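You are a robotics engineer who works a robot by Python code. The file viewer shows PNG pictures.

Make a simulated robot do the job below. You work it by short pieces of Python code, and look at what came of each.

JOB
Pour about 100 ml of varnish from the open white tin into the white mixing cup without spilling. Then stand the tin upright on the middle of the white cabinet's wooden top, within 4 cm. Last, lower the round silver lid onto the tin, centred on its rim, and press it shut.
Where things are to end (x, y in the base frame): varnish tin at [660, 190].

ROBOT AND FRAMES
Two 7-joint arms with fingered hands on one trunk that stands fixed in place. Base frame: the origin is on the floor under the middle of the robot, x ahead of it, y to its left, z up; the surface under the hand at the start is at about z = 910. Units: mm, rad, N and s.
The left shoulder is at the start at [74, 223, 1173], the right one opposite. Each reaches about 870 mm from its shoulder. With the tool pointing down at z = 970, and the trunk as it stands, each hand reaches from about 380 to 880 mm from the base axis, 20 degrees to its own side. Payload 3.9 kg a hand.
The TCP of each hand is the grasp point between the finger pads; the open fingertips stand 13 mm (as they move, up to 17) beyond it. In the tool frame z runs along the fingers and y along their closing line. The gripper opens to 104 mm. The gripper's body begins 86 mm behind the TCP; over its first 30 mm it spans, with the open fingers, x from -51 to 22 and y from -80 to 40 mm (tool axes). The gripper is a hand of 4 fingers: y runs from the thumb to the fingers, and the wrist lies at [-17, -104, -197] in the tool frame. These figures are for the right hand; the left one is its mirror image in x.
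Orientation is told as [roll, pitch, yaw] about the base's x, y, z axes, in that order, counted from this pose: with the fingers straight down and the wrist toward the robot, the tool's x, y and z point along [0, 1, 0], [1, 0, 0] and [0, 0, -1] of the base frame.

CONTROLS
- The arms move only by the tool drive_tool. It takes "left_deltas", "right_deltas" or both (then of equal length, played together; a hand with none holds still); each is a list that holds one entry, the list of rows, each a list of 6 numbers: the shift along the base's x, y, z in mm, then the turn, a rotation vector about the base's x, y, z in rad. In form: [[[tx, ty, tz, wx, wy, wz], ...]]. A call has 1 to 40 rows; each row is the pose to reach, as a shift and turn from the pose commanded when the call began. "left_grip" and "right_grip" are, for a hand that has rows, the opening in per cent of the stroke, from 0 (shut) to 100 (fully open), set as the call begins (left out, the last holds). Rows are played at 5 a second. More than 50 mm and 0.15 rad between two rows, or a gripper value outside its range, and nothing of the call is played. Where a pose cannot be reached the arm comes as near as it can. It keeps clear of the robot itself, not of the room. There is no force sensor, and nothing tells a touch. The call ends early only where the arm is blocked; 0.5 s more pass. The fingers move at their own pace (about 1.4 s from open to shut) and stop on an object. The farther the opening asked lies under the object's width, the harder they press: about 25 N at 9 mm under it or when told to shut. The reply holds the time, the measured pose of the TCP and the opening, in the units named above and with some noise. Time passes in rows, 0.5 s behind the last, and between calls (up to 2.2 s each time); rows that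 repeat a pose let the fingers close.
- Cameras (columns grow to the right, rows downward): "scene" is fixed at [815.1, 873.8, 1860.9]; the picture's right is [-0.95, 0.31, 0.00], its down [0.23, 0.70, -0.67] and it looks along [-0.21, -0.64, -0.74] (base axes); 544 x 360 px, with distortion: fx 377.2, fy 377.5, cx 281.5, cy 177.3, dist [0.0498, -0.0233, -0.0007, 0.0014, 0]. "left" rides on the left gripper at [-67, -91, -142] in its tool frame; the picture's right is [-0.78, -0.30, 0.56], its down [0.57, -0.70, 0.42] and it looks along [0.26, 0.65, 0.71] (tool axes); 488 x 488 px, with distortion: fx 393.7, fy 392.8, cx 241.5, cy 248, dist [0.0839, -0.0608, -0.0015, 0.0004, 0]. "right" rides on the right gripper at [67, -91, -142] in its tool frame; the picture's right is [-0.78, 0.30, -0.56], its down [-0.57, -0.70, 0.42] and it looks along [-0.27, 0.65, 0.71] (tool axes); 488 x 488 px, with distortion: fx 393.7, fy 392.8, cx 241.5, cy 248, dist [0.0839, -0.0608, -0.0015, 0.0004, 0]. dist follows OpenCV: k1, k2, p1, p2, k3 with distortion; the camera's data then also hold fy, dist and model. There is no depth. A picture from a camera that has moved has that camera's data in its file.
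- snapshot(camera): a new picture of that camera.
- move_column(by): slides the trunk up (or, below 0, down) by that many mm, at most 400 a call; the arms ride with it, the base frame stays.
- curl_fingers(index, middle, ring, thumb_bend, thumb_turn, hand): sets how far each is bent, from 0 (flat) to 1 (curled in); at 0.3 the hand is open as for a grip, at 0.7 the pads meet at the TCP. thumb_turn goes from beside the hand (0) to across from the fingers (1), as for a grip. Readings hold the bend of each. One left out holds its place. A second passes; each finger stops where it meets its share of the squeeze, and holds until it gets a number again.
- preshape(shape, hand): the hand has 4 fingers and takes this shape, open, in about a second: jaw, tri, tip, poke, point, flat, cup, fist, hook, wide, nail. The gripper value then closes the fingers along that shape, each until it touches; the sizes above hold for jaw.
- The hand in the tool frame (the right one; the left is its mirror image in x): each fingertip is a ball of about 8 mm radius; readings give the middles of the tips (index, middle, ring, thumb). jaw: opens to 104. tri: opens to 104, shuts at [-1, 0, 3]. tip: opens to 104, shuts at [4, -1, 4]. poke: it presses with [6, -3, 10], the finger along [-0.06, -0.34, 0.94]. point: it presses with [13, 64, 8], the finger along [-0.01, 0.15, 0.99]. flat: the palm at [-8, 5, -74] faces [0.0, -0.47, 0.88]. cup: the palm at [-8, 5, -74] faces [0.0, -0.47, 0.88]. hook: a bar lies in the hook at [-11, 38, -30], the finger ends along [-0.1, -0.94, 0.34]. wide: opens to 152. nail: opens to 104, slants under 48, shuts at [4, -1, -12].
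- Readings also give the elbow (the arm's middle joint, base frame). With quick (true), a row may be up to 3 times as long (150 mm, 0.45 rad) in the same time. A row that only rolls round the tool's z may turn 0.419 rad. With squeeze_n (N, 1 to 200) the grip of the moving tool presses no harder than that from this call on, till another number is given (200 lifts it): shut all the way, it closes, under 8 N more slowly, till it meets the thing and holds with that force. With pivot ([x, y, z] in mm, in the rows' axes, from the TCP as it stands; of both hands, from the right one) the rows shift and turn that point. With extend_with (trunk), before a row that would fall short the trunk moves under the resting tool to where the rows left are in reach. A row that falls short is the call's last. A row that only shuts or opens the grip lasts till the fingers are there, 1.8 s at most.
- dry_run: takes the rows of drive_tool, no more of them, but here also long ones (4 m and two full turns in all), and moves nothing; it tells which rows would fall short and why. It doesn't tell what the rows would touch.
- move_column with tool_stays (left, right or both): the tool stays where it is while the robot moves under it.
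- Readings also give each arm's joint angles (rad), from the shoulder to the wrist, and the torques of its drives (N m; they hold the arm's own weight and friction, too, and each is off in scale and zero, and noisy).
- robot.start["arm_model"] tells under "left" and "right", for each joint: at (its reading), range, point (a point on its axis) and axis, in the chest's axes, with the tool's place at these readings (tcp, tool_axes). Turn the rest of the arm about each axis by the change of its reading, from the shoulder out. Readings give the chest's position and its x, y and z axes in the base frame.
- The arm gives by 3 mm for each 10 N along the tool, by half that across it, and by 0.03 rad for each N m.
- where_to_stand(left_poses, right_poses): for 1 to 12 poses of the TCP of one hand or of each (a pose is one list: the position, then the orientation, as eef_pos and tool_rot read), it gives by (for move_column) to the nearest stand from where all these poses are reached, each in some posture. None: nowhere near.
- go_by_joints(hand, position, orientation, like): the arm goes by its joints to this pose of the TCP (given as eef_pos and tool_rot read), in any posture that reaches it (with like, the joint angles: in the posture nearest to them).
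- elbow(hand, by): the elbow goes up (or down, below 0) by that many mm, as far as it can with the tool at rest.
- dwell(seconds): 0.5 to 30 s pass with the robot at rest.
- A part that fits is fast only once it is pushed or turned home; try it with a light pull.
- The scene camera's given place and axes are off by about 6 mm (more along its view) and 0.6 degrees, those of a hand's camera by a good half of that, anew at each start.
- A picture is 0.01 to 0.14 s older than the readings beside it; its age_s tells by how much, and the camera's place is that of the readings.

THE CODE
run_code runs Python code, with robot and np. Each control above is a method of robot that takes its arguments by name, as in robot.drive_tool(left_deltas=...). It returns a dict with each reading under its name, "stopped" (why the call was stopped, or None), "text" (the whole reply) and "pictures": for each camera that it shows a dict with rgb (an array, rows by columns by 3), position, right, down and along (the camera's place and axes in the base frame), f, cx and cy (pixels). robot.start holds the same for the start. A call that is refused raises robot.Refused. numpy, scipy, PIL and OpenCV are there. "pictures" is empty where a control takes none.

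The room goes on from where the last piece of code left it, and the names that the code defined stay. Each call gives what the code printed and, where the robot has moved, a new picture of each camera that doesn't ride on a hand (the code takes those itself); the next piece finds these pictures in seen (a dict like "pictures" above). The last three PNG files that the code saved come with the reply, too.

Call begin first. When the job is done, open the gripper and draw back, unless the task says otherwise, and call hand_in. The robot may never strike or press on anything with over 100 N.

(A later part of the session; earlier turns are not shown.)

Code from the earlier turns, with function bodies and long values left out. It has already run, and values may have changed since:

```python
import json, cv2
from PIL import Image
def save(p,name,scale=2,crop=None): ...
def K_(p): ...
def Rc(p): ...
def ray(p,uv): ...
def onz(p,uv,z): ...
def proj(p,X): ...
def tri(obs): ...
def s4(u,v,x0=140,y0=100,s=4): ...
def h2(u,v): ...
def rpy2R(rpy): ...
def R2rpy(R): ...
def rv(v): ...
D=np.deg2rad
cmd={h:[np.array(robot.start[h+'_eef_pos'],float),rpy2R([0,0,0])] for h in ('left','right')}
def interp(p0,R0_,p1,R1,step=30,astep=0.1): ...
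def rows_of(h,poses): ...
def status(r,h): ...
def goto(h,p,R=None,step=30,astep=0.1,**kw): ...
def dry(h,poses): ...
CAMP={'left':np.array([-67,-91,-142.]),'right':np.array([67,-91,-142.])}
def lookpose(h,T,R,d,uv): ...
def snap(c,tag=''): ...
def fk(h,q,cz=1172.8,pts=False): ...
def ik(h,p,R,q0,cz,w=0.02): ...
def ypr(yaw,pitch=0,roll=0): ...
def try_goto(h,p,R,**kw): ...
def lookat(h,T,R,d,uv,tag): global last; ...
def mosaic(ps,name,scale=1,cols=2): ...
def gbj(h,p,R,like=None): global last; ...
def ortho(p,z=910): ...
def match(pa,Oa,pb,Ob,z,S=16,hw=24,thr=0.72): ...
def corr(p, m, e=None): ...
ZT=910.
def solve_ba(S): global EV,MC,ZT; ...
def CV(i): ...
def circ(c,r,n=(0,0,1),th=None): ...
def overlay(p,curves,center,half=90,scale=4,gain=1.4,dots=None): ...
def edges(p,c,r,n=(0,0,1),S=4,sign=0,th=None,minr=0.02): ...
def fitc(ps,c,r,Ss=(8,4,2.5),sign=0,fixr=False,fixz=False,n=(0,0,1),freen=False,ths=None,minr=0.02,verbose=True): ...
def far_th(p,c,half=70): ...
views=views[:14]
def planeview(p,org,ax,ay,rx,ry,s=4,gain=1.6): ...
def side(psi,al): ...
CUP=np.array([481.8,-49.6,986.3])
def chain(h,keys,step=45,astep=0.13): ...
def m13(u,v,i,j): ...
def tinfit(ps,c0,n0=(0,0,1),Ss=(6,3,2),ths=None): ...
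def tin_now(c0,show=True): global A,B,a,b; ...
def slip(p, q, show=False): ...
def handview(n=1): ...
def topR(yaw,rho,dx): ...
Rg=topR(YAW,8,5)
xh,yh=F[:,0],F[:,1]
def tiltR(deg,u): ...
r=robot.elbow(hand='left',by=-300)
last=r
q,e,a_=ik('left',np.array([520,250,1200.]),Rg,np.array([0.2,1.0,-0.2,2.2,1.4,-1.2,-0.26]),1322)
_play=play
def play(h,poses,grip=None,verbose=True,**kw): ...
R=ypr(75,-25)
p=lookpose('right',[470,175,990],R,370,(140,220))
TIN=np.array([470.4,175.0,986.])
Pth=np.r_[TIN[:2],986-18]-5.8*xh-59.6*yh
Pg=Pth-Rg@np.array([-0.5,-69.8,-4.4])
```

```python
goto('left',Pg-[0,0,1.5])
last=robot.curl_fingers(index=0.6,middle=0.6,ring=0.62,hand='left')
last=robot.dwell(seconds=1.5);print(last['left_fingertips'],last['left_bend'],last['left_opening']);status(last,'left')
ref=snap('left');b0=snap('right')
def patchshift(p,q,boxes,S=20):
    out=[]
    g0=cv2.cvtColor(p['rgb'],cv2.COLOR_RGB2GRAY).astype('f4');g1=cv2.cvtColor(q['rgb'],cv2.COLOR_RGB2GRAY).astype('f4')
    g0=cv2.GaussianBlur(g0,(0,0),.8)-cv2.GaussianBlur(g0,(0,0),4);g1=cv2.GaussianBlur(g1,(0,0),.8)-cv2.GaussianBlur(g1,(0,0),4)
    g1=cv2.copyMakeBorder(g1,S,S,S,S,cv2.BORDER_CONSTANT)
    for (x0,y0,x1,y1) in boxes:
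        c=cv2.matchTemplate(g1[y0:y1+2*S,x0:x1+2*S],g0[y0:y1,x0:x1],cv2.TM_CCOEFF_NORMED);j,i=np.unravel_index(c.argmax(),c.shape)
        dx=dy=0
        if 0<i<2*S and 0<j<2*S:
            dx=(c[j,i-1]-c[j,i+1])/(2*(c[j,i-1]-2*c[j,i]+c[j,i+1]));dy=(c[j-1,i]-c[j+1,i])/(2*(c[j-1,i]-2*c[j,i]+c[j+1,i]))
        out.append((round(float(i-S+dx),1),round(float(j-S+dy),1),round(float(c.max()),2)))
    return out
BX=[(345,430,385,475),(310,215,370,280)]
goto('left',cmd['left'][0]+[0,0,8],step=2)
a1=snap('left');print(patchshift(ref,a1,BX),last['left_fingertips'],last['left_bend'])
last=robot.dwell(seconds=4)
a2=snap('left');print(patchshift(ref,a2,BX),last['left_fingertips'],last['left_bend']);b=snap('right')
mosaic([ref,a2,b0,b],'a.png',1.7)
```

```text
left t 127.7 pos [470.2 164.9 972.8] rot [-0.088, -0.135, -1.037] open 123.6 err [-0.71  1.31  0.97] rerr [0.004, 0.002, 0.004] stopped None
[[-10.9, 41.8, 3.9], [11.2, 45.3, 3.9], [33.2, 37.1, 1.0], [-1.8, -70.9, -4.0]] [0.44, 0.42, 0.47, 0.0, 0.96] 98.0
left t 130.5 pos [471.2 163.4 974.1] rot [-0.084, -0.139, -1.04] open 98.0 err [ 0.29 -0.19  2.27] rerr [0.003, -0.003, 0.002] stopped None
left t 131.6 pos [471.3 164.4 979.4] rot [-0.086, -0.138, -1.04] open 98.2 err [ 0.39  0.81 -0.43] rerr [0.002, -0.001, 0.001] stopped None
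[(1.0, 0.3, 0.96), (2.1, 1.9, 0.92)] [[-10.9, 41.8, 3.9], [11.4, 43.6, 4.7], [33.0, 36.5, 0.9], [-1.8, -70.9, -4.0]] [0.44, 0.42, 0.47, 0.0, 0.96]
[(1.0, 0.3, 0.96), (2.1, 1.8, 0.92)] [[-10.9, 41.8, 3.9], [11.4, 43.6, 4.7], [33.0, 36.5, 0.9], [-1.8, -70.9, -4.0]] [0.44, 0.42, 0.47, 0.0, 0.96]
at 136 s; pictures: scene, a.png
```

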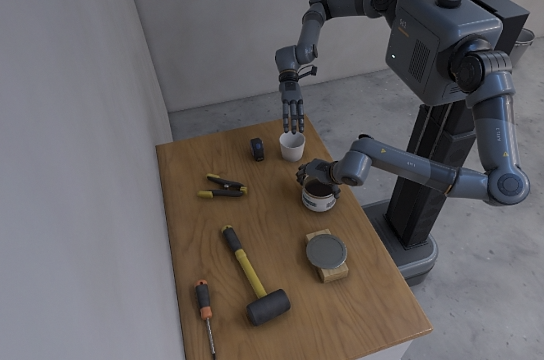

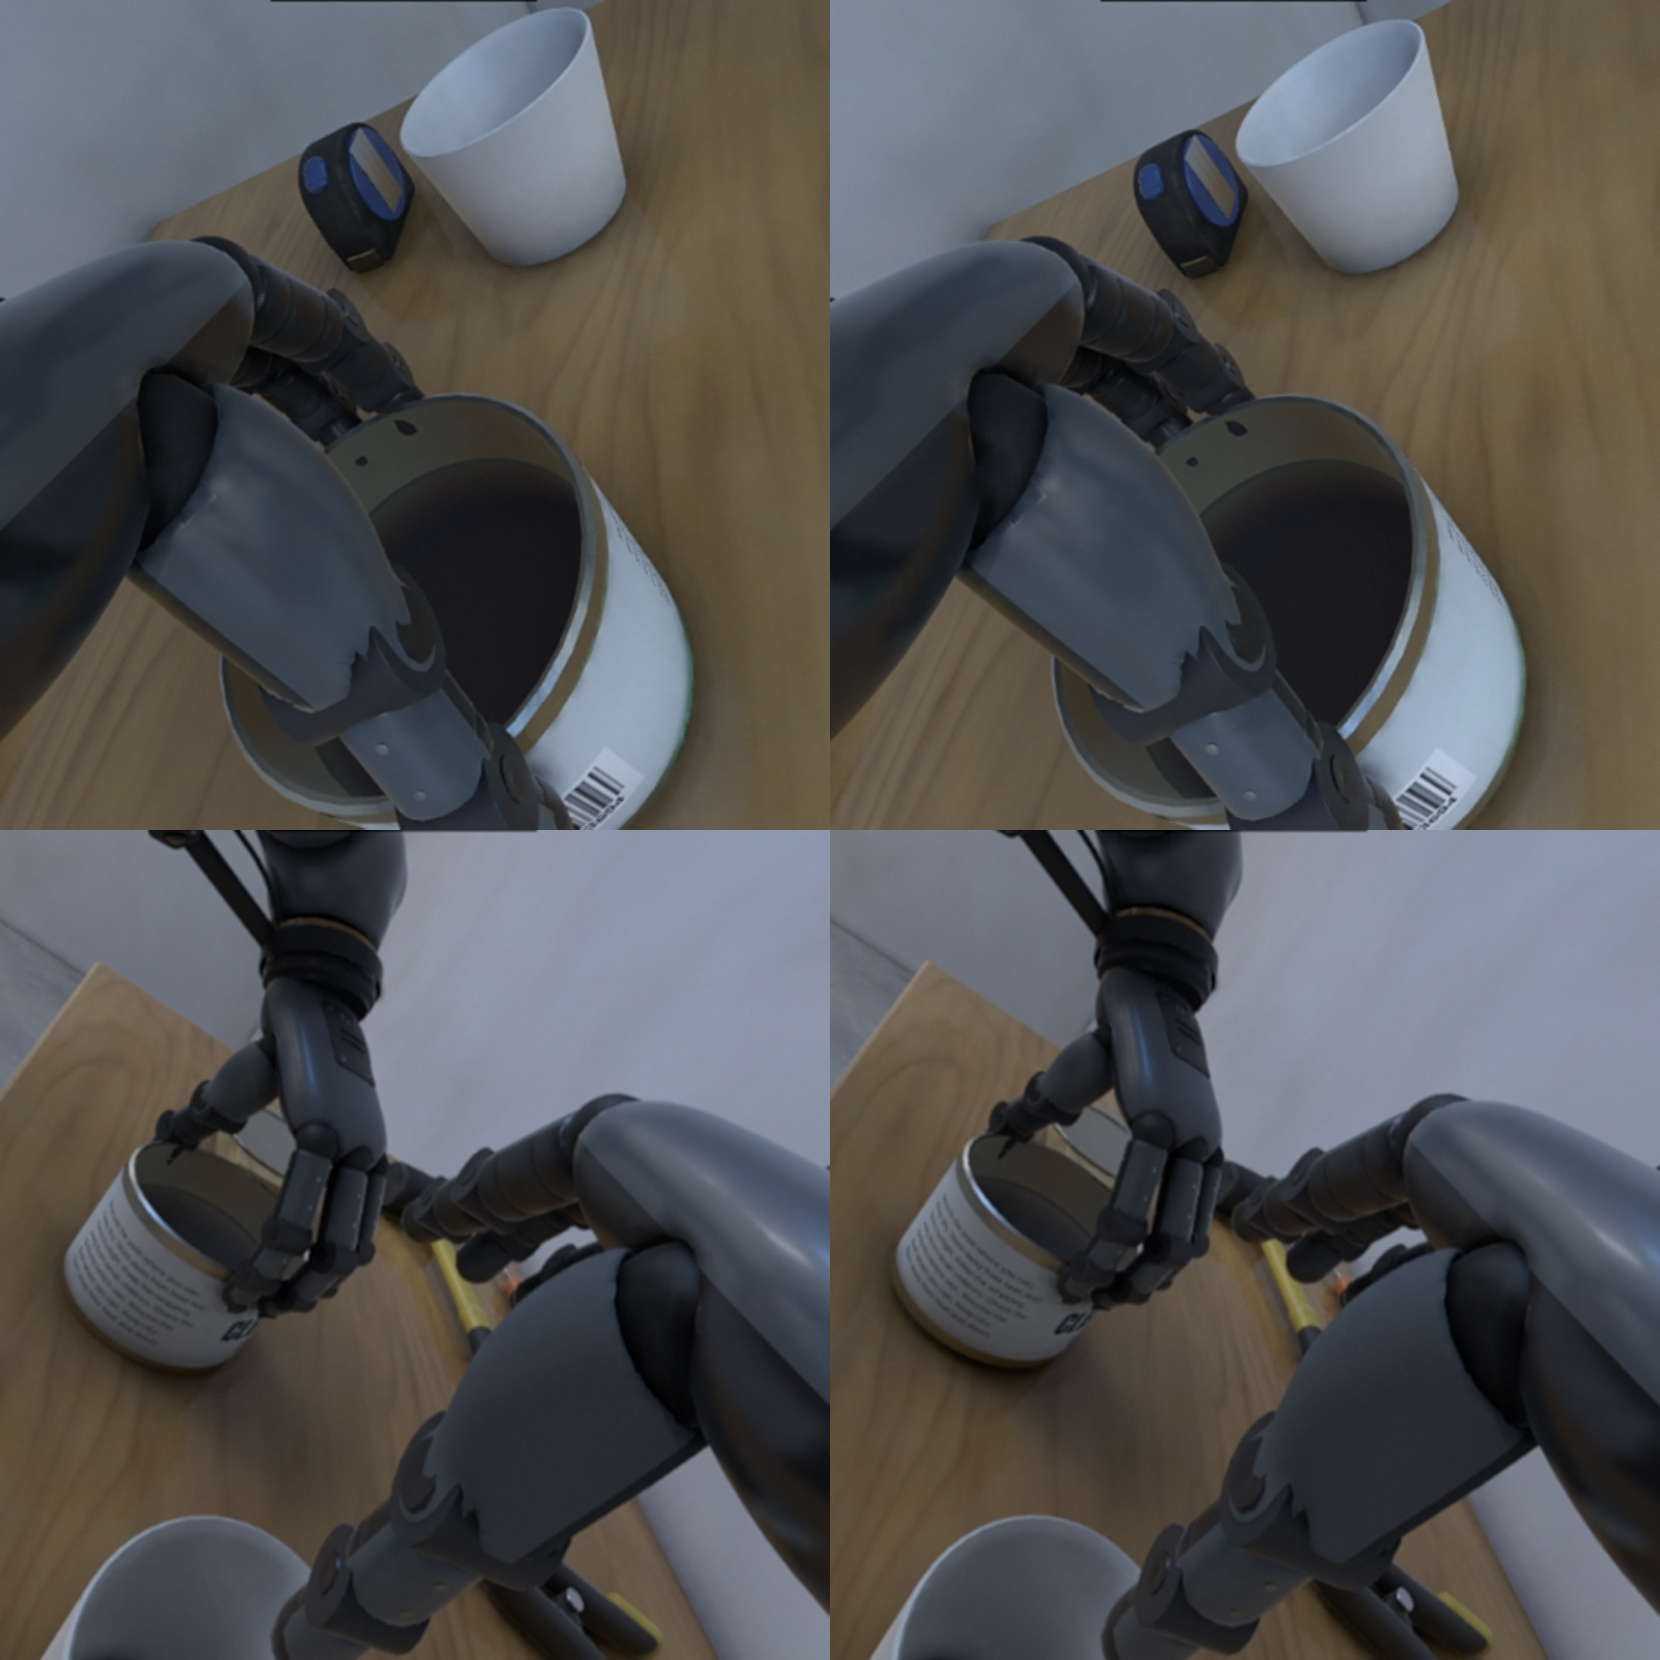

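```python
_edges=edges
def edges(p,*a_,**k):
    e=_edges(p,*a_,**k)
    if 'mask' in p and len(e):
        ii=np.clip(np.round(e).astype(int),0,[p['mask'].shape[1]-1,p['mask'].shape[0]-1]);e=e[p['mask'][ii[:,1],ii[:,0]]]
    return e
def polymask(polys,scale=1.7,shape=(488,488)):
    m=np.ones(shape,'u1')
    for pl_ in polys: cv2.fillPoly(m,[np.round(np.array(pl_)/scale).astype(np.int32)],0)
    return m>0
ML=polymask([[(0,230),(220,225),(420,370),(435,400),(400,440),(350,455),(410,560),(455,670),(530,730),(590,830),(385,830),(330,755),(255,730),(245,665),(0,600)]])
MR=polymask([[(195,300),(130,320),(175,345),(225,330),(260,420),(215,460),(225,500),(420,500),(420,150),(250,150)]])
A=CV(a2);A['mask']=ML;B=CV(b);B['mask']=MR
t3=fitc([B,A],[470,176,992],49.5,Ss=(8,5,3,2),fixr=True,sign=1,freen=True)
t4=fitc([A],t3[:3],49.5,Ss=(4,3,2),fixr=True,sign=1,freen=True,n=(t3[4],t3[5],1))
l_=fitc([B,A],[t3[0],t3[1],962],49.45,Ss=(6,4,2),sign=1,fixr=True,ths=[far_th(B,t3,70),far_th(A,t3,70)])
n3=np.array([t4[4],t4[5],1]);n3/=np.linalg.norm(n3)
mosaic([overlay(p,[circ(t4[:3],49.5,n3),circ(l_[:3],49.45),circ(t4[:3]-75*n3,51,n3)],t3[:3]-[0,0,20],h,450/h) for p,h in((A,180),(B,90))],'a.png')
```

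```text
circle [467.82 175.92 994.29  49.5 ] tilt deg [-0.01 -1.47] n 91 mad 0.27
circle [466.54 177.42 995.41  49.5 ] tilt deg [ 1.06 -1.31] n 52 mad 0.15
circle [468.98 177.21 961.84  49.45] tilt deg [0. 0.] n 60 mad 0.04
at 136 s; pictures: a.png
```

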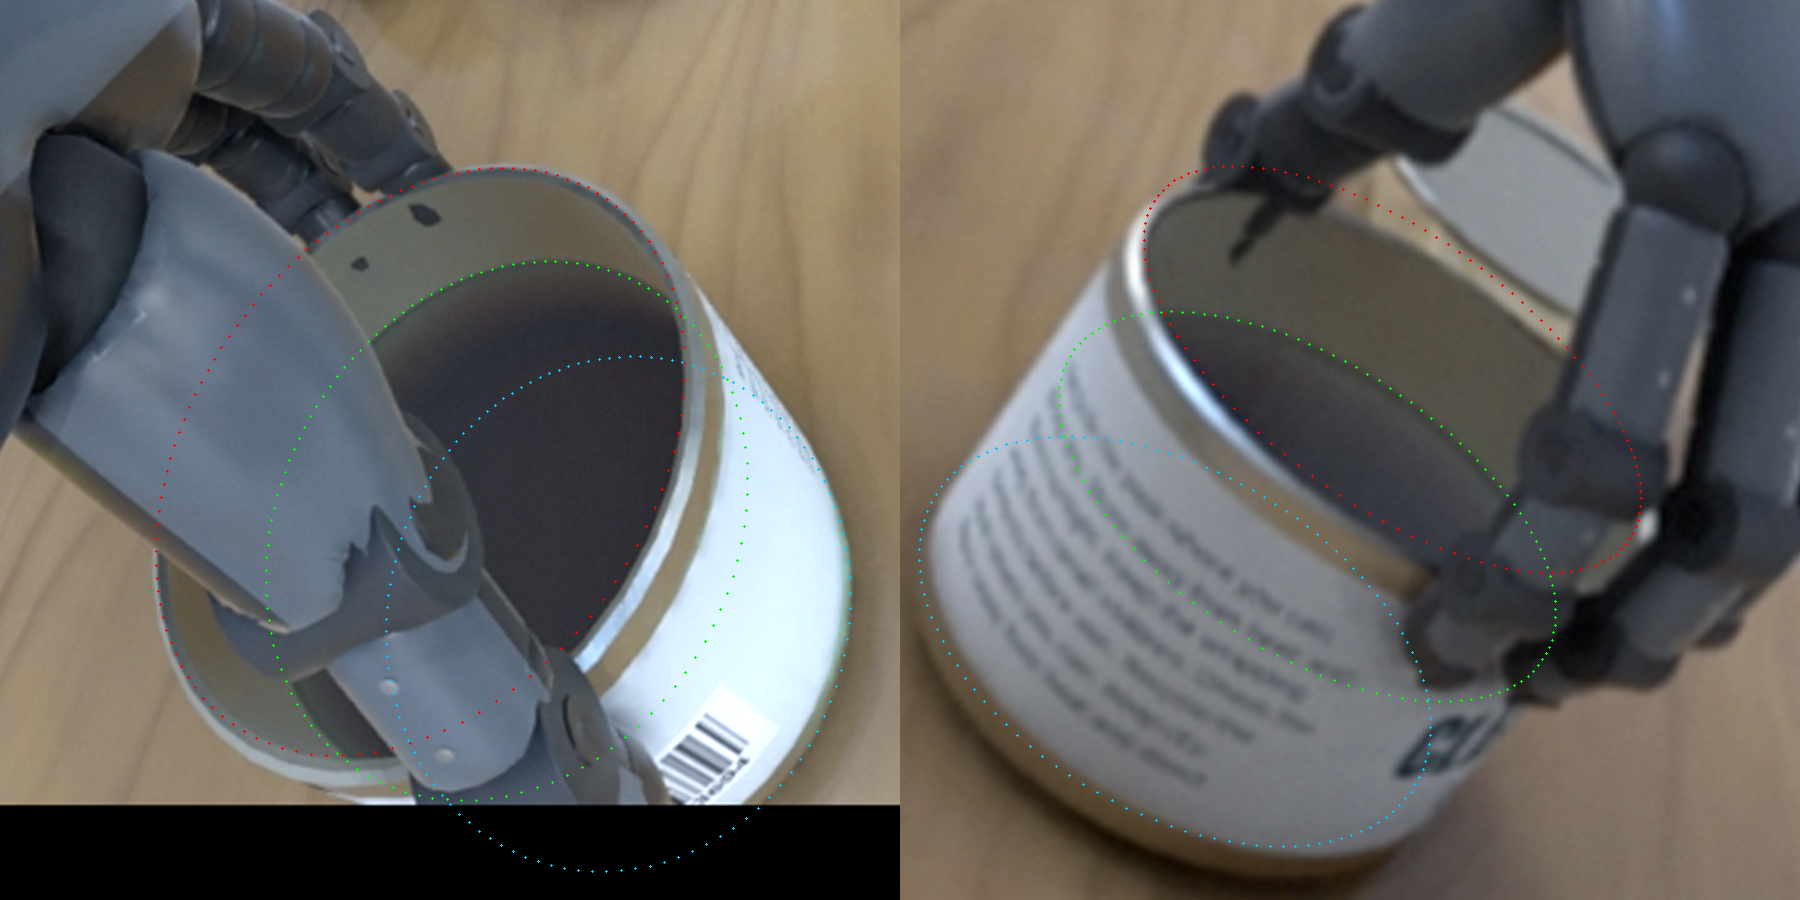

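```python
ro=fitc([B,A],[469,177,991.7],52.9,Ss=(3,2),fixr=True,sign='wood',freen=True,ths=[far_th(B,t3,80),far_th(A,t3,100)])
bo=fitc([B,A],[469,177,922.8],53.9,Ss=(4,2),sign='wood',fixr=True,fixz=True,ths=[far_th(B,t3,70)+np.pi,far_th(A,t3,70)+np.pi])
pt=np.array(last['left_eef_pos']);Rt=rpy2R(last['left_tool_rot'])
rimC=np.array([469.0,177.0,991.5]);C_t=Rt.T@(rimC-pt);N_t=Rt.T@np.array([0,0,1.]);print(C_t,N_t)
mosaic([overlay(p,[circ(rimC,49.5),circ(rimC,52.9),circ(rimC-[0,0,75],51)],t3[:3]-[0,0,20],h,450/h) for p,h in((A,180),(B,90))],'a.png')
u=-xh;print(u)
def tinpose(lip,deg,u,Rbase):
    # pose of the TCP so that the lowest rim point (r=51) is at lip with the tin tilted by deg toward u
    T=tiltR(deg,u);R=T@Rbase;c=np.array(lip,float)-51*(T@u)
    return c-R@C_t,R
def low_pose(deg,clear=7):
    T=tiltR(deg,u);R=T@Rg
    c=np.array([rimC[0],rimC[1],ZT+clear+76*np.cos(D(deg))+52*np.sin(D(deg))])
    return c-R@C_t,R
try_goto('right',cmd['right'][0]+[20,-50,50],cmd['right'][1])
prev=0
for dg in (8,15,22):
    play('left',[low_pose(x) for x in np.arange(prev+1,dg+.01,1)]);prev=dg
    last=robot.dwell(seconds=1)
    a3=snap('left');s=patchshift(a2,a3,BX);print(dg,s,last['left_fingertips'])
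    if max(abs(s[0][0]),abs(s[0][1]))>7: break
last=robot.dwell(seconds=5);a4=snap('left');print(patchshift(a2,a4,BX),last['left_fingertips'],last['left_joint angles']);b=snap('right')
mosaic([a4,b],'b.png',1.7)
```

```text
circle [469.5  176.32 991.4   52.9 ] tilt deg [ 2.76 -1.29] n 29 mad 0.18
circle [469.34 177.97 922.8   53.9 ] tilt deg [0. 0.] n 68 mad 0.21
[  3.21 -10.31 -14.19] [-0.09  0.14 -0.99]
[-0.87 -0.5  -0.  ]
right t 137.0 pos [ 500.6  -68.9 1122.9] rot [0.004, -0.438, 1.306] open 103.7 err [ 1.71 -0.96 -0.62] rerr [0.003, 0.003, -0.001] stopped None
left t 138.8 pos [472.4 164.9 987. ] rot [0.053, -0.138, -1.057] open 98.2 err [-0.41 -0.26 -0.48] rerr [0.001, 0.0, 0.004] stopped None
8 [(1.0, -0.2, 0.98), (-1.9, -2.1, 0.71)] [[-10.9, 41.8, 3.9], [11.4, 43.6, 4.7], [33.0, 36.5, 0.9], [-1.8, -70.9, -4.0]]
left t 141.6 pos [474.9 164.  990.5] rot [0.177, -0.14, -1.075] open 98.2 err [ 0.72 -1.94 -1.13] rerr [-0.003, -0.002, 0.003] stopped None
15 [(1.1, -0.2, 0.99), (0.3, -0.3, 0.55)] [[-10.9, 41.8, 3.9], [11.4, 43.6, 4.7], [33.0, 36.5, 0.9], [-1.8, -70.9, -4.0]]
left t 144.7 pos [475.1 167.  994.1] rot [0.298, -0.133, -1.089] open 98.1 err [-0.45  0.26 -0.57] rerr [-0.002, 0.001, 0.005] stopped None
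22 [(5.2, -2.3, 0.93), (-1.3, -1.7, 0.61)] [[-10.9, 41.8, 3.9], [11.4, 43.6, 4.7], [33.0, 36.5, 0.9], [-2.9, -71.4, -3.7]]
[(4.7, -1.7, 0.95), (-0.5, -1.4, 0.57)] [[-10.9, 41.8, 3.9], [11.4, 43.6, 4.7], [33.0, 36.5, 0.9], [-2.9, -71.4, -3.7]] [-0.037, 0.995, -0.433, 2.337, 0.775, -0.845, -0.311]
at 151 s; pictures: scene, a.png, b.png
```

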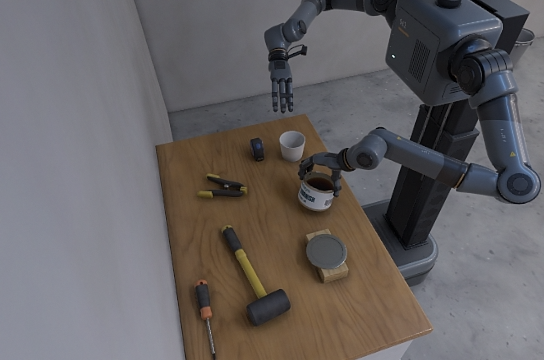

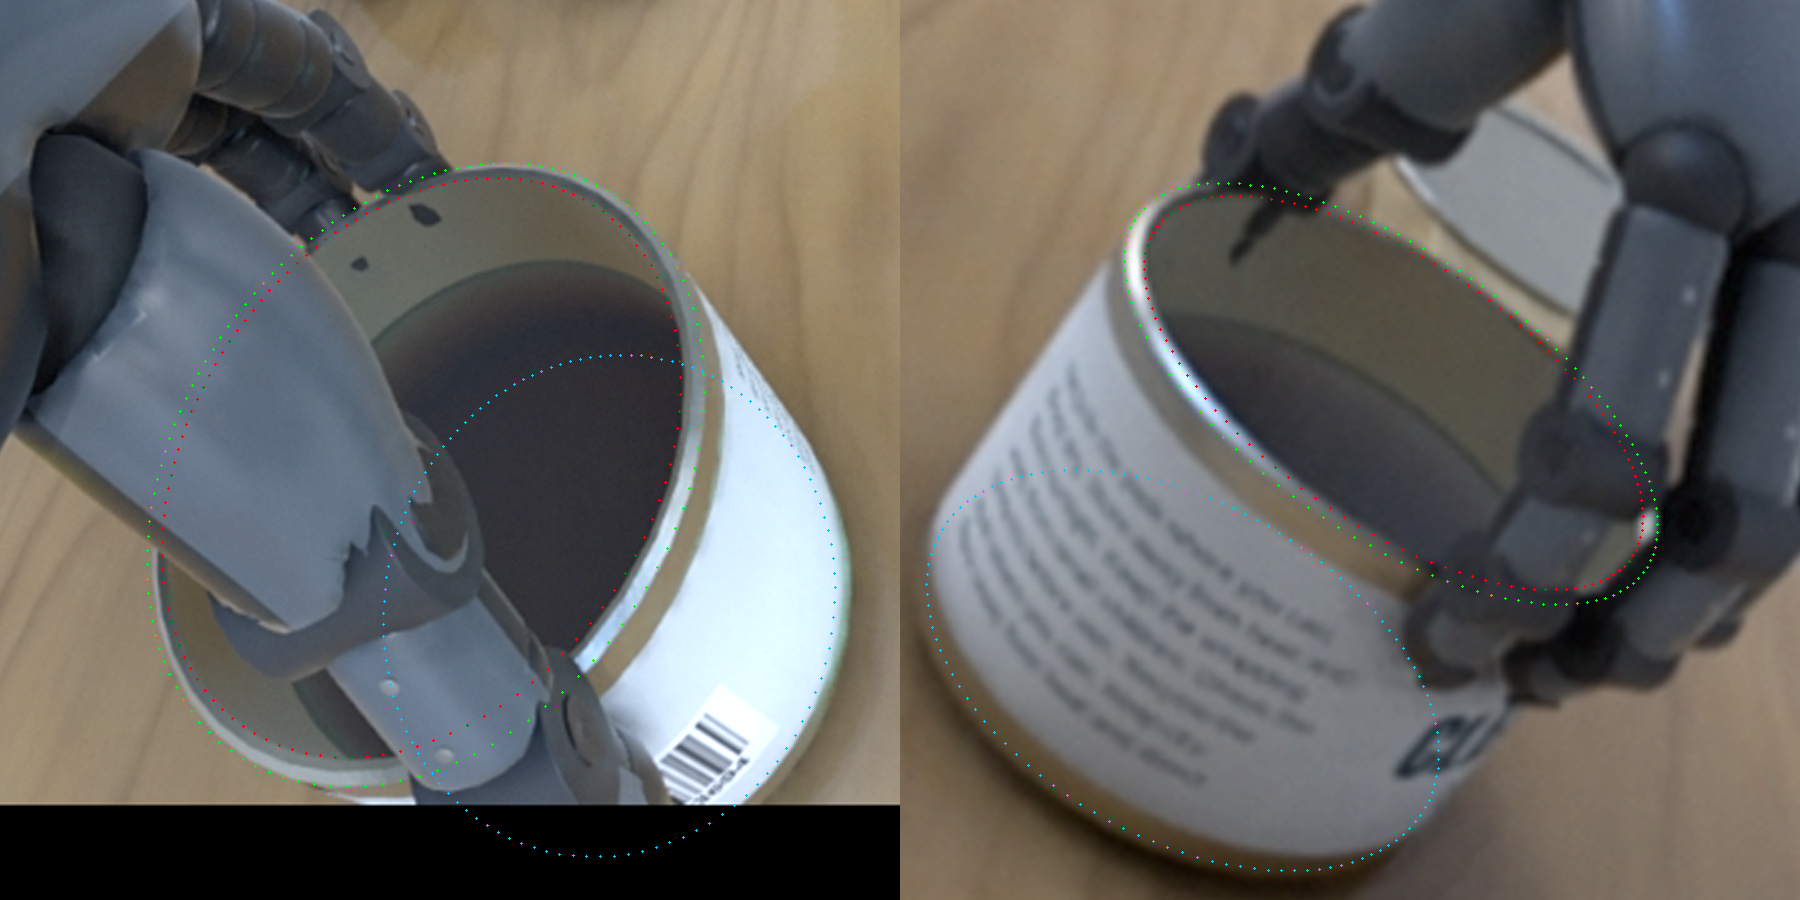

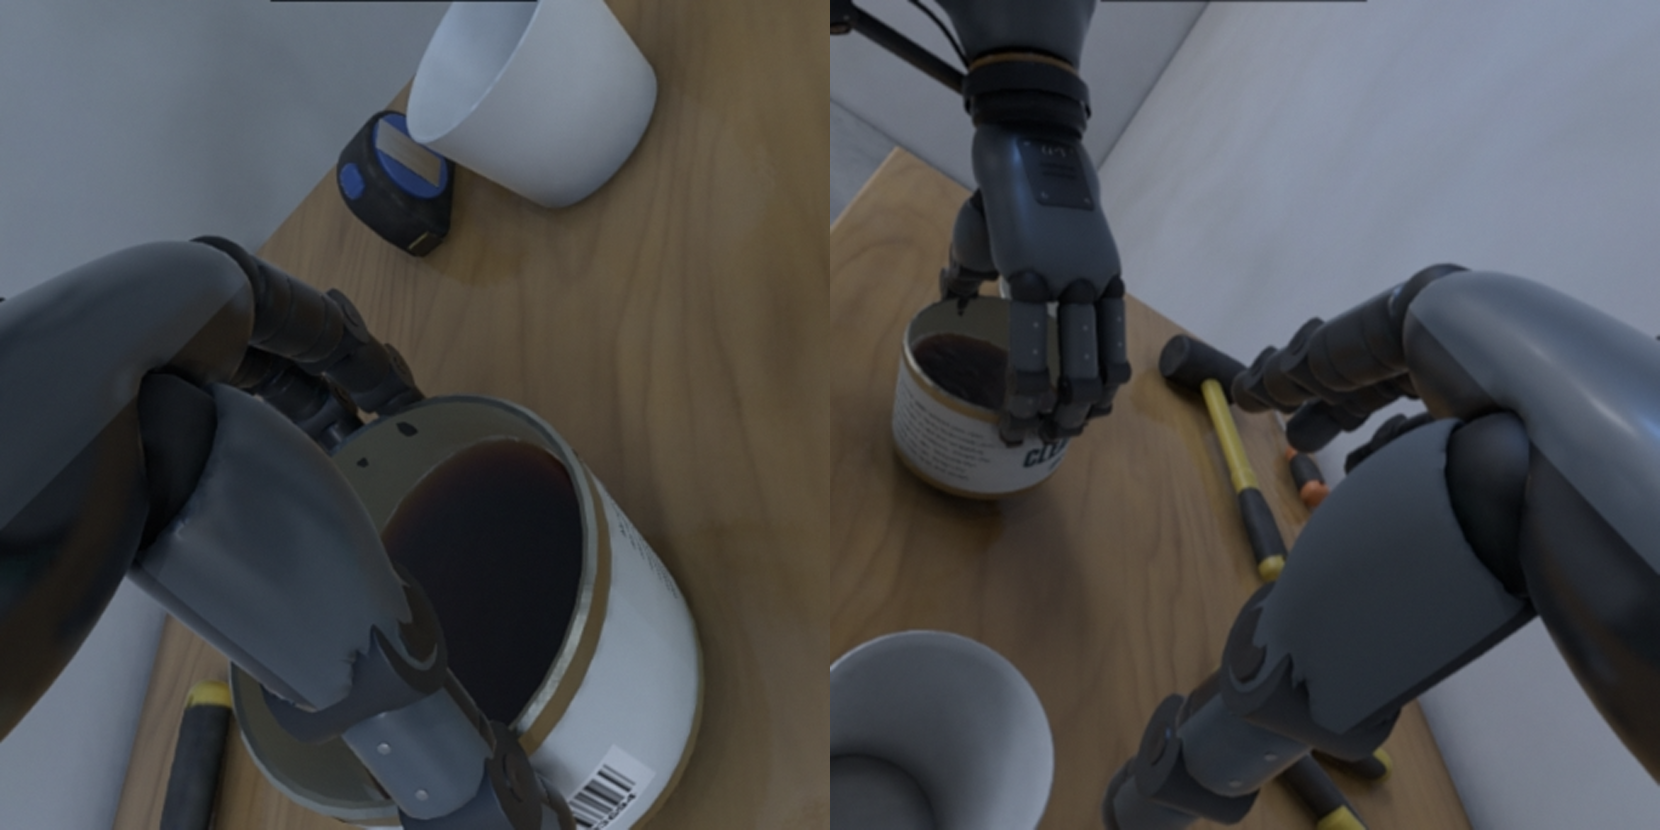

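```python
play('left',[low_pose(x) for x in np.arange(20.5,-0.01,-1.5)]+[low_pose(0,8)])
last=robot.dwell(seconds=1);a5=snap('left');print(patchshift(a2,a5,BX),last['left_fingertips'])
R=ypr(70,-8);p=lookpose('right',[482,-45,985],R,450,(140,270));print(p,p+R@CAMP['right'])
try_goto('right',p,R)
def pour_pose(deg,s=-10,clear=10):
    lip=np.r_[CUP[:2],CUP[2]+clear+75*np.cos(D(deg))]+s*u
    return tinpose(lip,deg,u,Rg)
P0,_=pour_pose(0);print(P0,pour_pose(31)[0],pour_pose(44)[0])
up=cmd['left'][0].copy();up[2]=P0[2]+10
path=chain('left',[(up,Rg),(P0+[0,0,10],Rg)],45)+[pour_pose(x) for x in range(0,49,4)]
dry('left',path)
for dg in (31,42):
    pp,RR=pour_pose(dg);print('cam',pp+RR@CAMP['left'],'knuckle',pp+RR@[-12,45,-70],'wrist',pp+RR@[17,-104,-197])
pr_,Rr_=cmd['right'];print('right tips',[pr_+Rr_@f for f in last['right_fingertips']])
```

```text
left t 157.1 pos [472.4 164.  982.4] rot [-0.088, -0.143, -1.039] open 98.3 err [ 1.1  -0.28 -0.07] rerr [-0.003, -0.002, 0.002] stopped None
[(7.0, -1.9, 0.91), (1.4, 0.6, 0.72)] [[-10.9, 41.8, 3.9], [11.4, 43.6, 4.7], [33.0, 36.5, 0.9], [-1.7, -71.3, -3.9]]
[ 446.25 -216.35 1204.3 ] [ 345.71 -296.68 1332.25]
right t 160.0 pos [ 448.9 -215.1 1204.3] rot [0.005, -0.144, 1.218] open 103.7 err [2.65 1.25 0.  ] rerr [0.006, 0.003, -0.003] stopped None
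[ 536.92  -31.82 1059.02] [ 536.63  -31.99 1074.08] [ 532.98  -34.1  1073.81]
every row is in reach
left fingertips at the last pose, as now bent (base frame): [[544.0, -76.0, 1066.0], [560.0, -70.0, 1081.0], [568.0, -56.0, 1098.0], [499.0, 28.0, 1067.0]]
cam [ 381.29    5.67 1160.  ] knuckle [ 515.81  -84.13 1136.66] wrist [ 416.77   49.27 1244.21]
cam [ 365.96   -3.18 1136.38] knuckle [ 503.2   -91.41 1127.12] wrist [ 386.7    31.9  1229.06]
right tips [array([ 455.25, -157.99, 1209.71]), array([ 476.63, -162.98, 1208.97]), array([ 498.82, -172.48, 1212.72]), array([ 426.16, -271.82, 1195.1 ])]
at 160 s; pictures: scene
```

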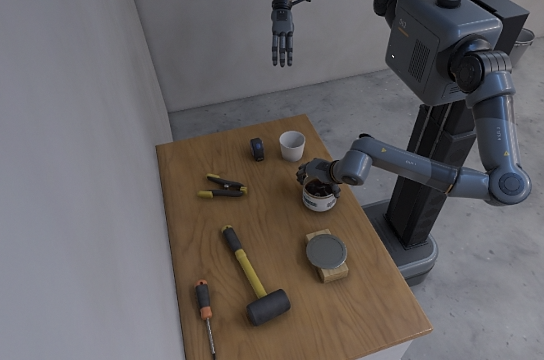

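```python
last=robot.dwell(seconds=4);a6=snap('left');print(patchshift(a2,a6,BX))
A=CV(a6);A['mask']=ML
def toolframe(p,X): return p['R'].T@(np.array(X)-p['tcp'])
for im in (ref,a2,a6):
    A=CV(im);A['mask']=ML
    l=fitc([A],[469,177,im['tcp'][2]-17.5],49.45,Ss=(8,5,3,2),sign=1,fixr=True,ths=[far_th(A,t3,110)-0.5])
    print(toolframe(im,l[:3]))
def gray(p): return cv2.cvtColor(p['rgb'],cv2.COLOR_RGB2GRAY)
im=np.dstack([gray(a2),gray(a6),gray(a6)]);im=np.clip(255*(im/255.*1.5)**.7,0,255).astype('u1')
Image.fromarray(cv2.resize(im[200:488,110:440],None,fx=4,fy=4,interpolation=cv2.INTER_CUBIC)).save('a.png')
mosaic([np.clip(255*(p['rgb'][200:488,110:440]/255.*1.4)**.7,0,255).astype('u1') for p in (a2,a6)],'b.png',2.8)
```

```text
[(8.3, 0.6, 0.91), (1.7, 2.2, 0.83)]
circle [471.11 176.86 955.32  49.45] tilt deg [0. 0.] n 26 mad 0.02
[  8.14 -14.14  16.36]
circle [473.87 170.82 953.48  49.45] tilt deg [0. 0.] n 31 mad 0.13
[ 7.68 -7.82 24.3 ]
circle [477.86 168.08 947.15  49.45] tilt deg [0. 0.] n 24 mad 0.45
[10.14 -5.75 33.91]
at 167 s; pictures: scene, a.png, b.png
```

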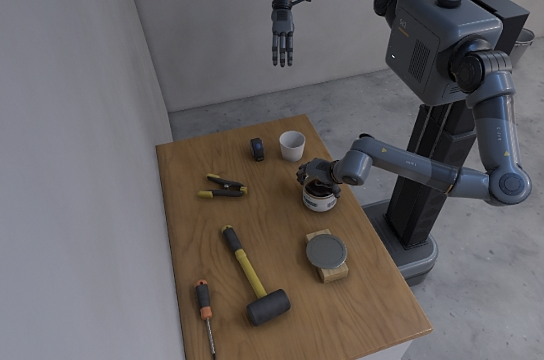

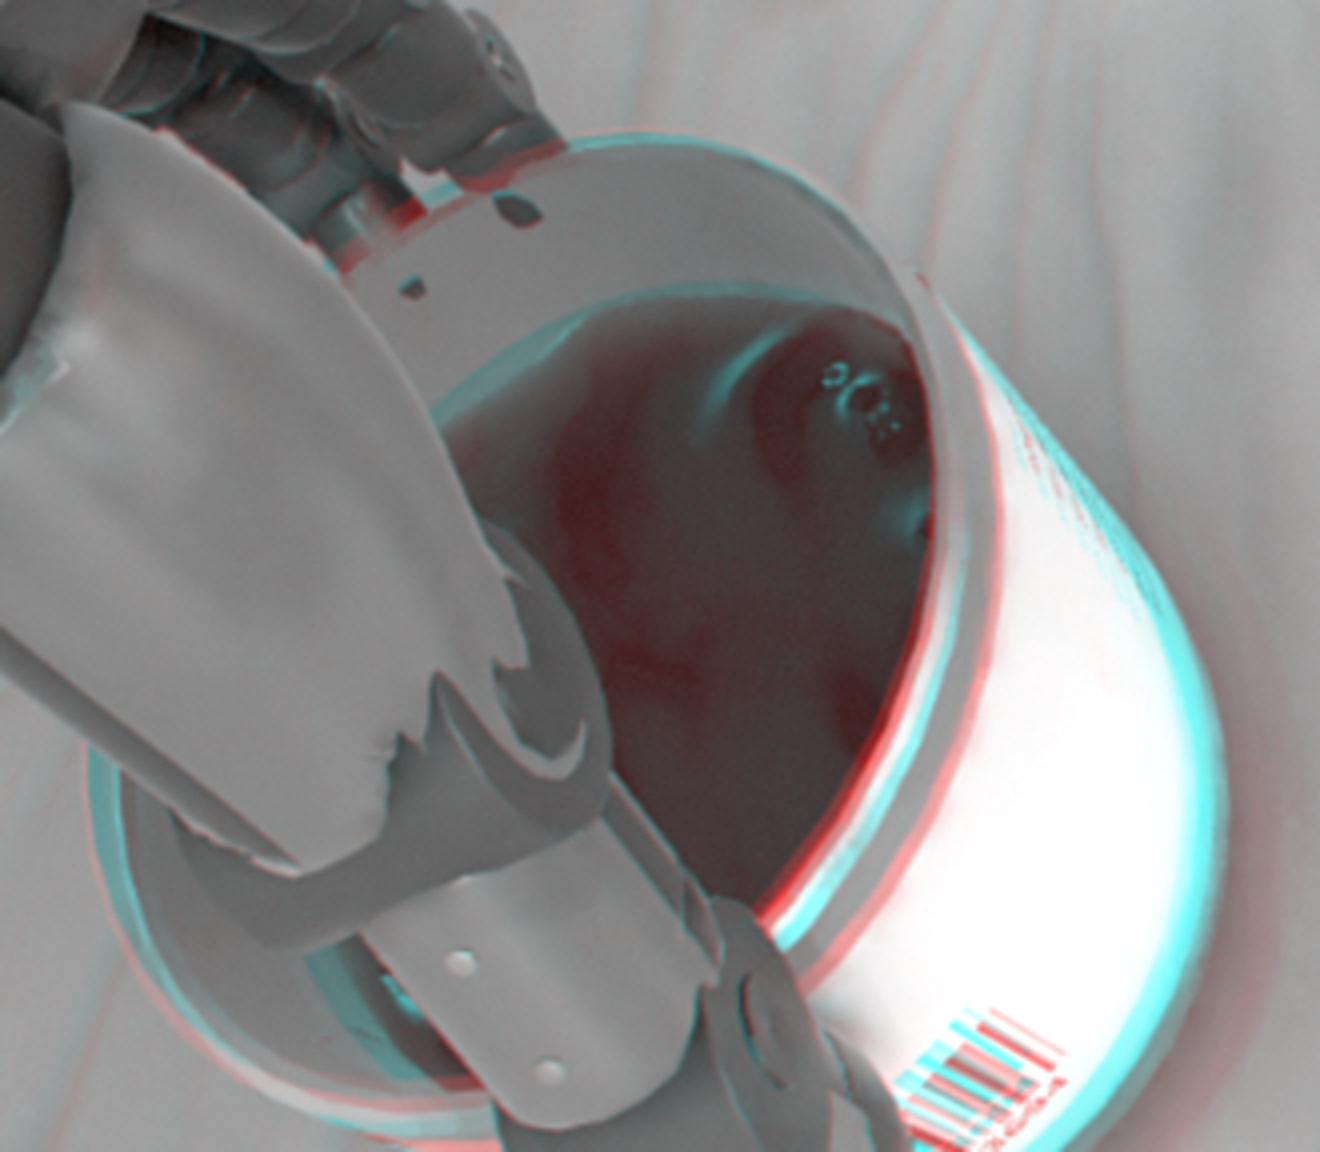

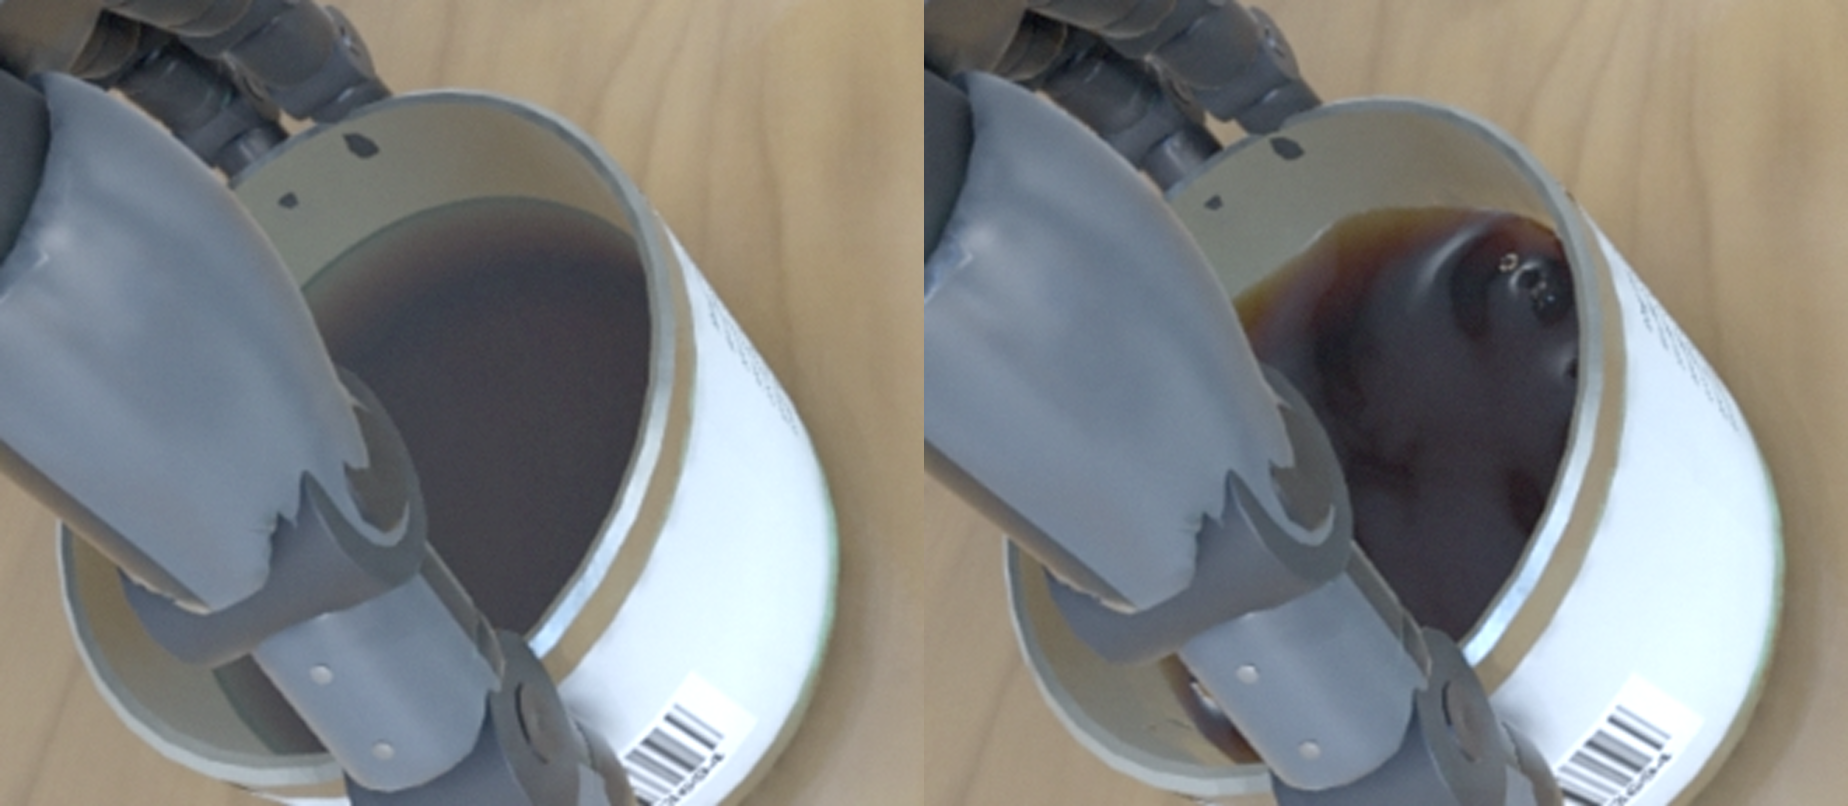

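```python
BX=[(345,430,385,475),(250,225,320,245),(122,400,160,460),(385,370,415,440)]
seq=[]
for k in range(10):
    last=robot.dwell(seconds=1.5);s=snap('left');views.pop();seq.append(s);print(last['t'],patchshift(a2,s,BX),last['left_fingertips'],last['left_eef_pos'])
mosaic([np.clip(255*(p['rgb'][200:488,110:440]/255.*1.4)**.7,0,255).astype('u1') for p in seq[:9]],'b.png',1.6,3)
```

```text
170.5 [(9.6, 0.3, 0.89), (3.1, 3.1, 0.95), (10.8, 6.3, 0.82), (9.6, 0.0, 0.97)] [[-11.2, 40.9, 4.0], [11.4, 43.6, 4.7], [32.6, 36.4, 1.6], [-1.7, -71.3, -3.9]] [472.2, 163.8, 982.3]
172.2 [(8.6, 2.1, 0.94), (3.2, 4.2, 0.96), (9.8, 6.0, 0.85), (7.9, 2.1, 0.99)] [[-11.2, 40.9, 4.0], [11.4, 43.6, 4.7], [32.7, 37.0, 1.8], [-1.7, -71.3, -3.9]] [472.3, 163.9, 982.3]
173.9 [(7.0, 3.8, 0.97), (4.7, 5.7, 0.95), (8.2, 4.7, 0.89), (5.0, 4.9, 0.87)] [[-11.2, 40.9, 4.0], [11.4, 43.6, 4.7], [32.7, 37.0, 1.8], [-1.7, -71.3, -3.9]] [472.4, 164.0, 982.3]
175.7 [(6.3, 4.0, 0.97), (4.0, 6.1, 0.97), (8.2, 4.6, 0.89), (5.6, 5.5, 0.98)] [[-11.2, 40.9, 4.0], [11.4, 43.6, 4.7], [32.9, 36.3, 1.2], [-1.7, -71.3, -3.9]] [472.4, 163.9, 982.3]
177.4 [(9.8, 2.2, 0.94), (3.8, 5.3, 0.95), (12.1, 6.7, 0.85), (9.3, 2.6, 0.98)] [[-11.2, 40.9, 4.0], [11.6, 42.9, 5.0], [32.9, 36.3, 1.2], [-1.7, -71.3, -3.9]] [472.4, 164.0, 982.3]
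179.2 [(6.0, 5.9, 0.98), (5.2, 8.0, 0.94), (8.1, 4.7, 0.9), (4.8, 7.0, 0.86)] [[-11.2, 40.9, 4.0], [11.6, 42.9, 5.0], [32.9, 36.3, 1.2], [-1.7, -71.3, -3.9]] [472.5, 164.0, 982.3]
180.9 [(11.0, 2.8, 0.94), (4.4, 6.1, 0.93), (13.0, 7.0, 0.87), (9.7, 3.1, 0.97)] [[-11.2, 40.9, 4.0], [11.6, 42.9, 5.0], [32.9, 36.3, 1.2], [-1.7, -71.3, -3.9]] [472.3, 163.9, 982.3]
182.8 [(9.8, 3.4, 0.93), (5.1, 7.1, 0.9), (13.0, 7.0, 0.88), (8.9, 4.1, 0.98)] [[-11.2, 40.9, 4.0], [11.6, 42.9, 5.0], [32.9, 36.3, 1.2], [-1.7, -71.3, -3.9]] [472.3, 163.8, 982.4]
184.5 [(10.7, 3.9, 0.94), (6.6, 8.0, 0.88), (13.3, 6.5, 0.86), (7.9, 4.2, 0.94)] [[-11.2, 40.9, 4.0], [11.6, 42.9, 5.0], [32.9, 36.3, 1.2], [-1.7, -71.3, -3.9]] [472.3, 163.9, 982.5]
186.2 [(10.4, 3.8, 0.94), (6.2, 8.1, 0.89), (14.0, 7.8, 0.86), (7.7, 4.2, 0.93)] [[-11.2, 40.9, 4.0], [11.6, 42.9, 5.0], [32.9, 36.3, 1.2], [-1.7, -71.3, -3.9]] [472.4, 164.0, 982.5]
at 186 s; pictures: scene, b.png
```

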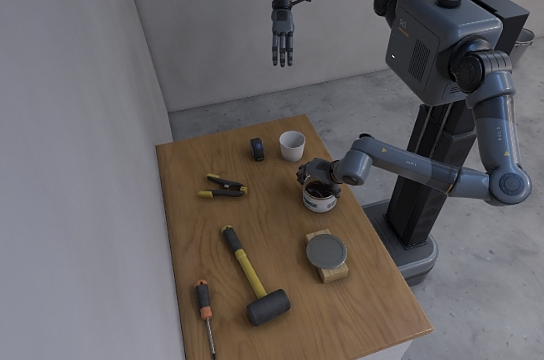

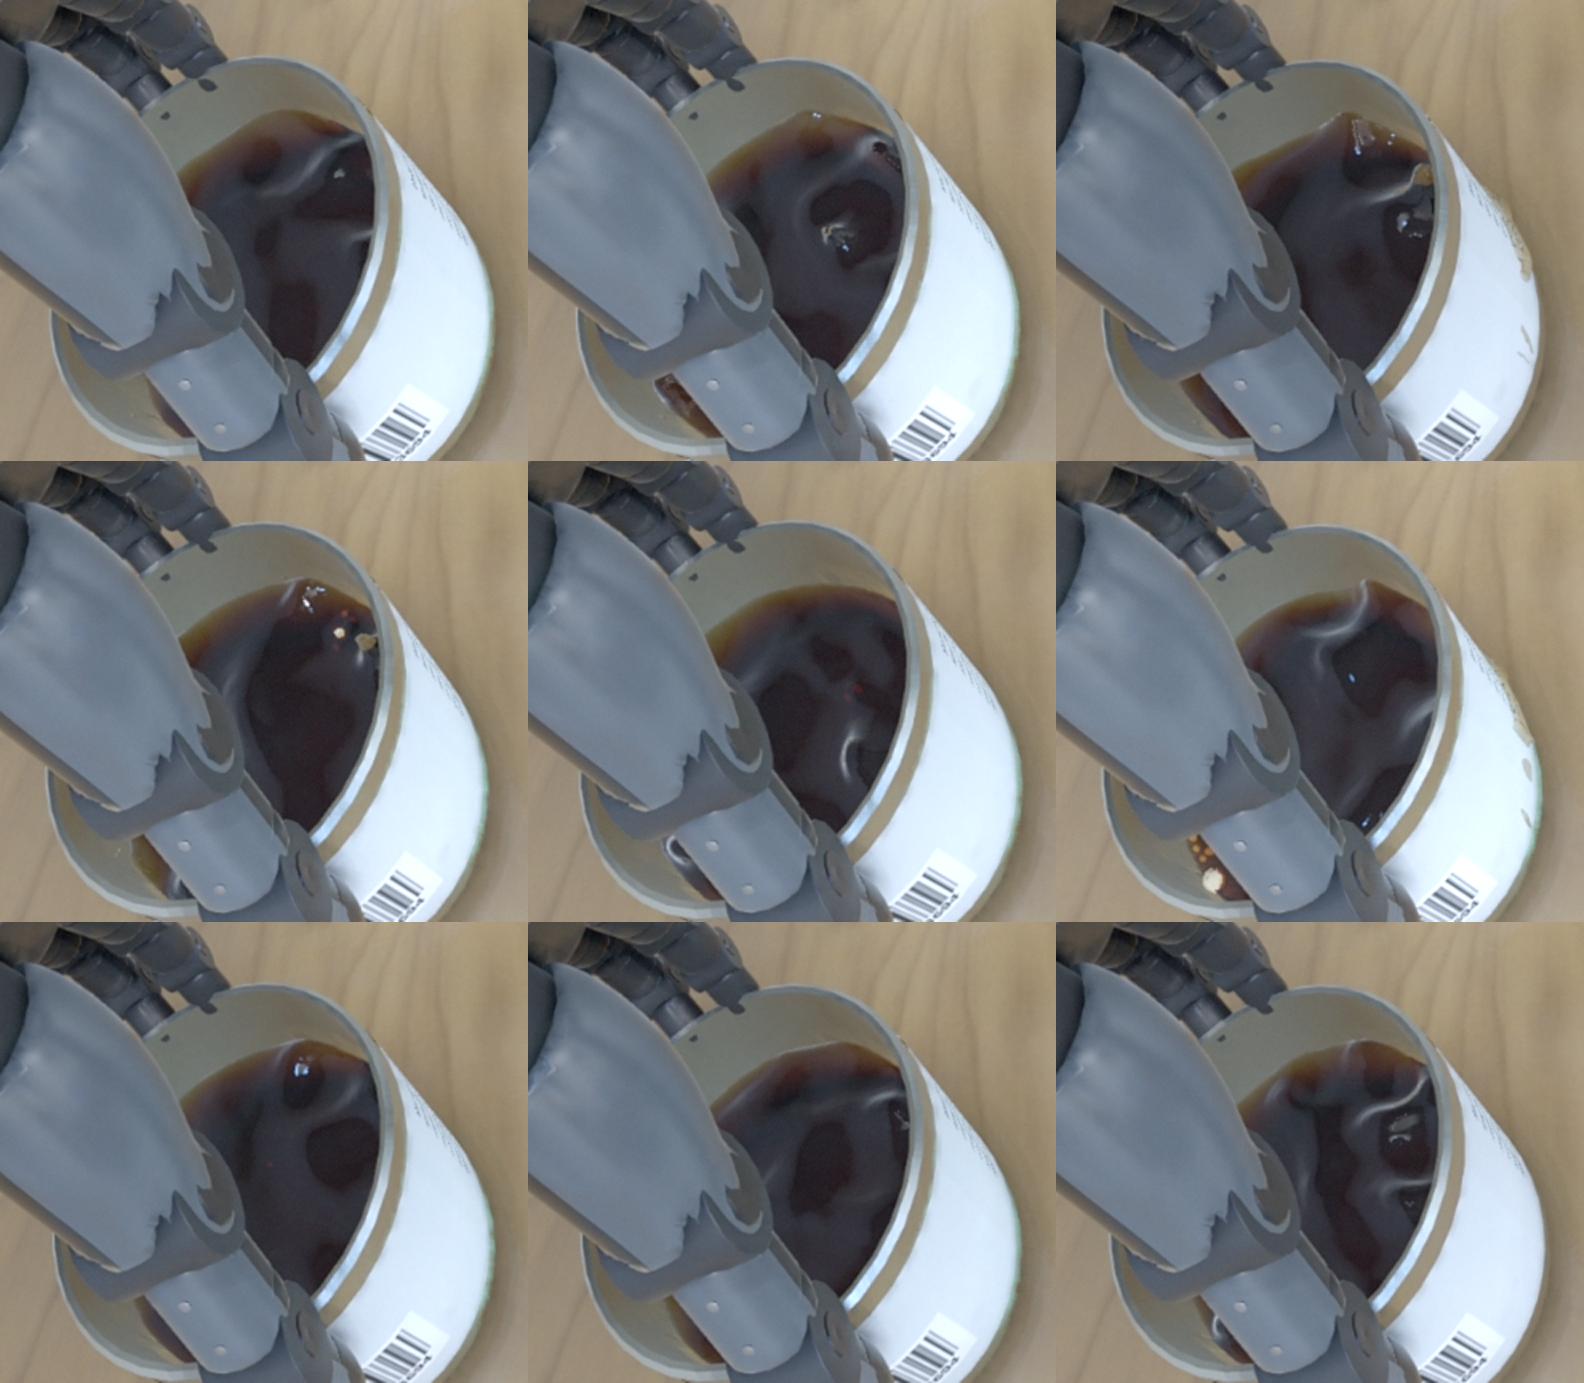

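```python
goto('left',cmd['left'][0]-[0,0,7],step=1.5)
seq=[]
for k in range(4):
    last=robot.dwell(seconds=1.5);s=snap('left');views.pop();seq.append(s);print(last['t'],patchshift(a2,s,BX),last['left_fingertips'],last['left_eef_pos'])
mosaic([np.clip(255*(p['rgb'][200:488,110:440]/255.*1.4)**.7,0,255).astype('u1') for p in seq],'b.png',2,2)
b=snap('right');save(b,'a.png')
```

```text
left t 189.8 pos [470.5 164.3 980.3] rot [-0.08, -0.145, -1.039] open 97.8 err [-0.8   0.02  4.83] rerr [-0.001, -0.01, 0.003] stopped None
191.3 [(7.4, 5.0, 0.92), (6.9, 9.1, 0.87), (10.8, 6.2, 0.88), (4.3, 7.0, 0.92)] [[-11.2, 40.9, 4.0], [11.6, 42.9, 5.0], [32.9, 36.3, 1.2], [-2.3, -72.3, -4.9]] [470.5, 164.4, 980.4]
192.8 [(7.4, 5.0, 0.92), (6.9, 9.1, 0.88), (10.8, 6.2, 0.88), (4.3, 7.0, 0.92)] [[-11.2, 40.9, 4.0], [11.6, 42.9, 5.0], [32.9, 36.3, 1.2], [-2.3, -72.3, -4.9]] [470.5, 164.4, 980.4]
194.3 [(7.4, 5.0, 0.92), (6.9, 9.1, 0.88), (10.8, 6.2, 0.88), (4.3, 7.1, 0.92)] [[-11.2, 40.9, 4.0], [11.6, 42.9, 5.0], [32.9, 36.3, 1.2], [-2.3, -72.3, -4.9]] [470.5, 164.4, 980.4]
195.8 [(7.4, 5.0, 0.92), (6.9, 9.1, 0.88), (10.8, 6.2, 0.87), (4.3, 7.1, 0.92)] [[-11.2, 40.9, 4.0], [11.6, 42.9, 5.0], [32.9, 36.3, 1.2], [-2.3, -72.3, -4.9]] [470.5, 164.4, 980.4]
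at 196 s; pictures: scene, b.png, a.png
```

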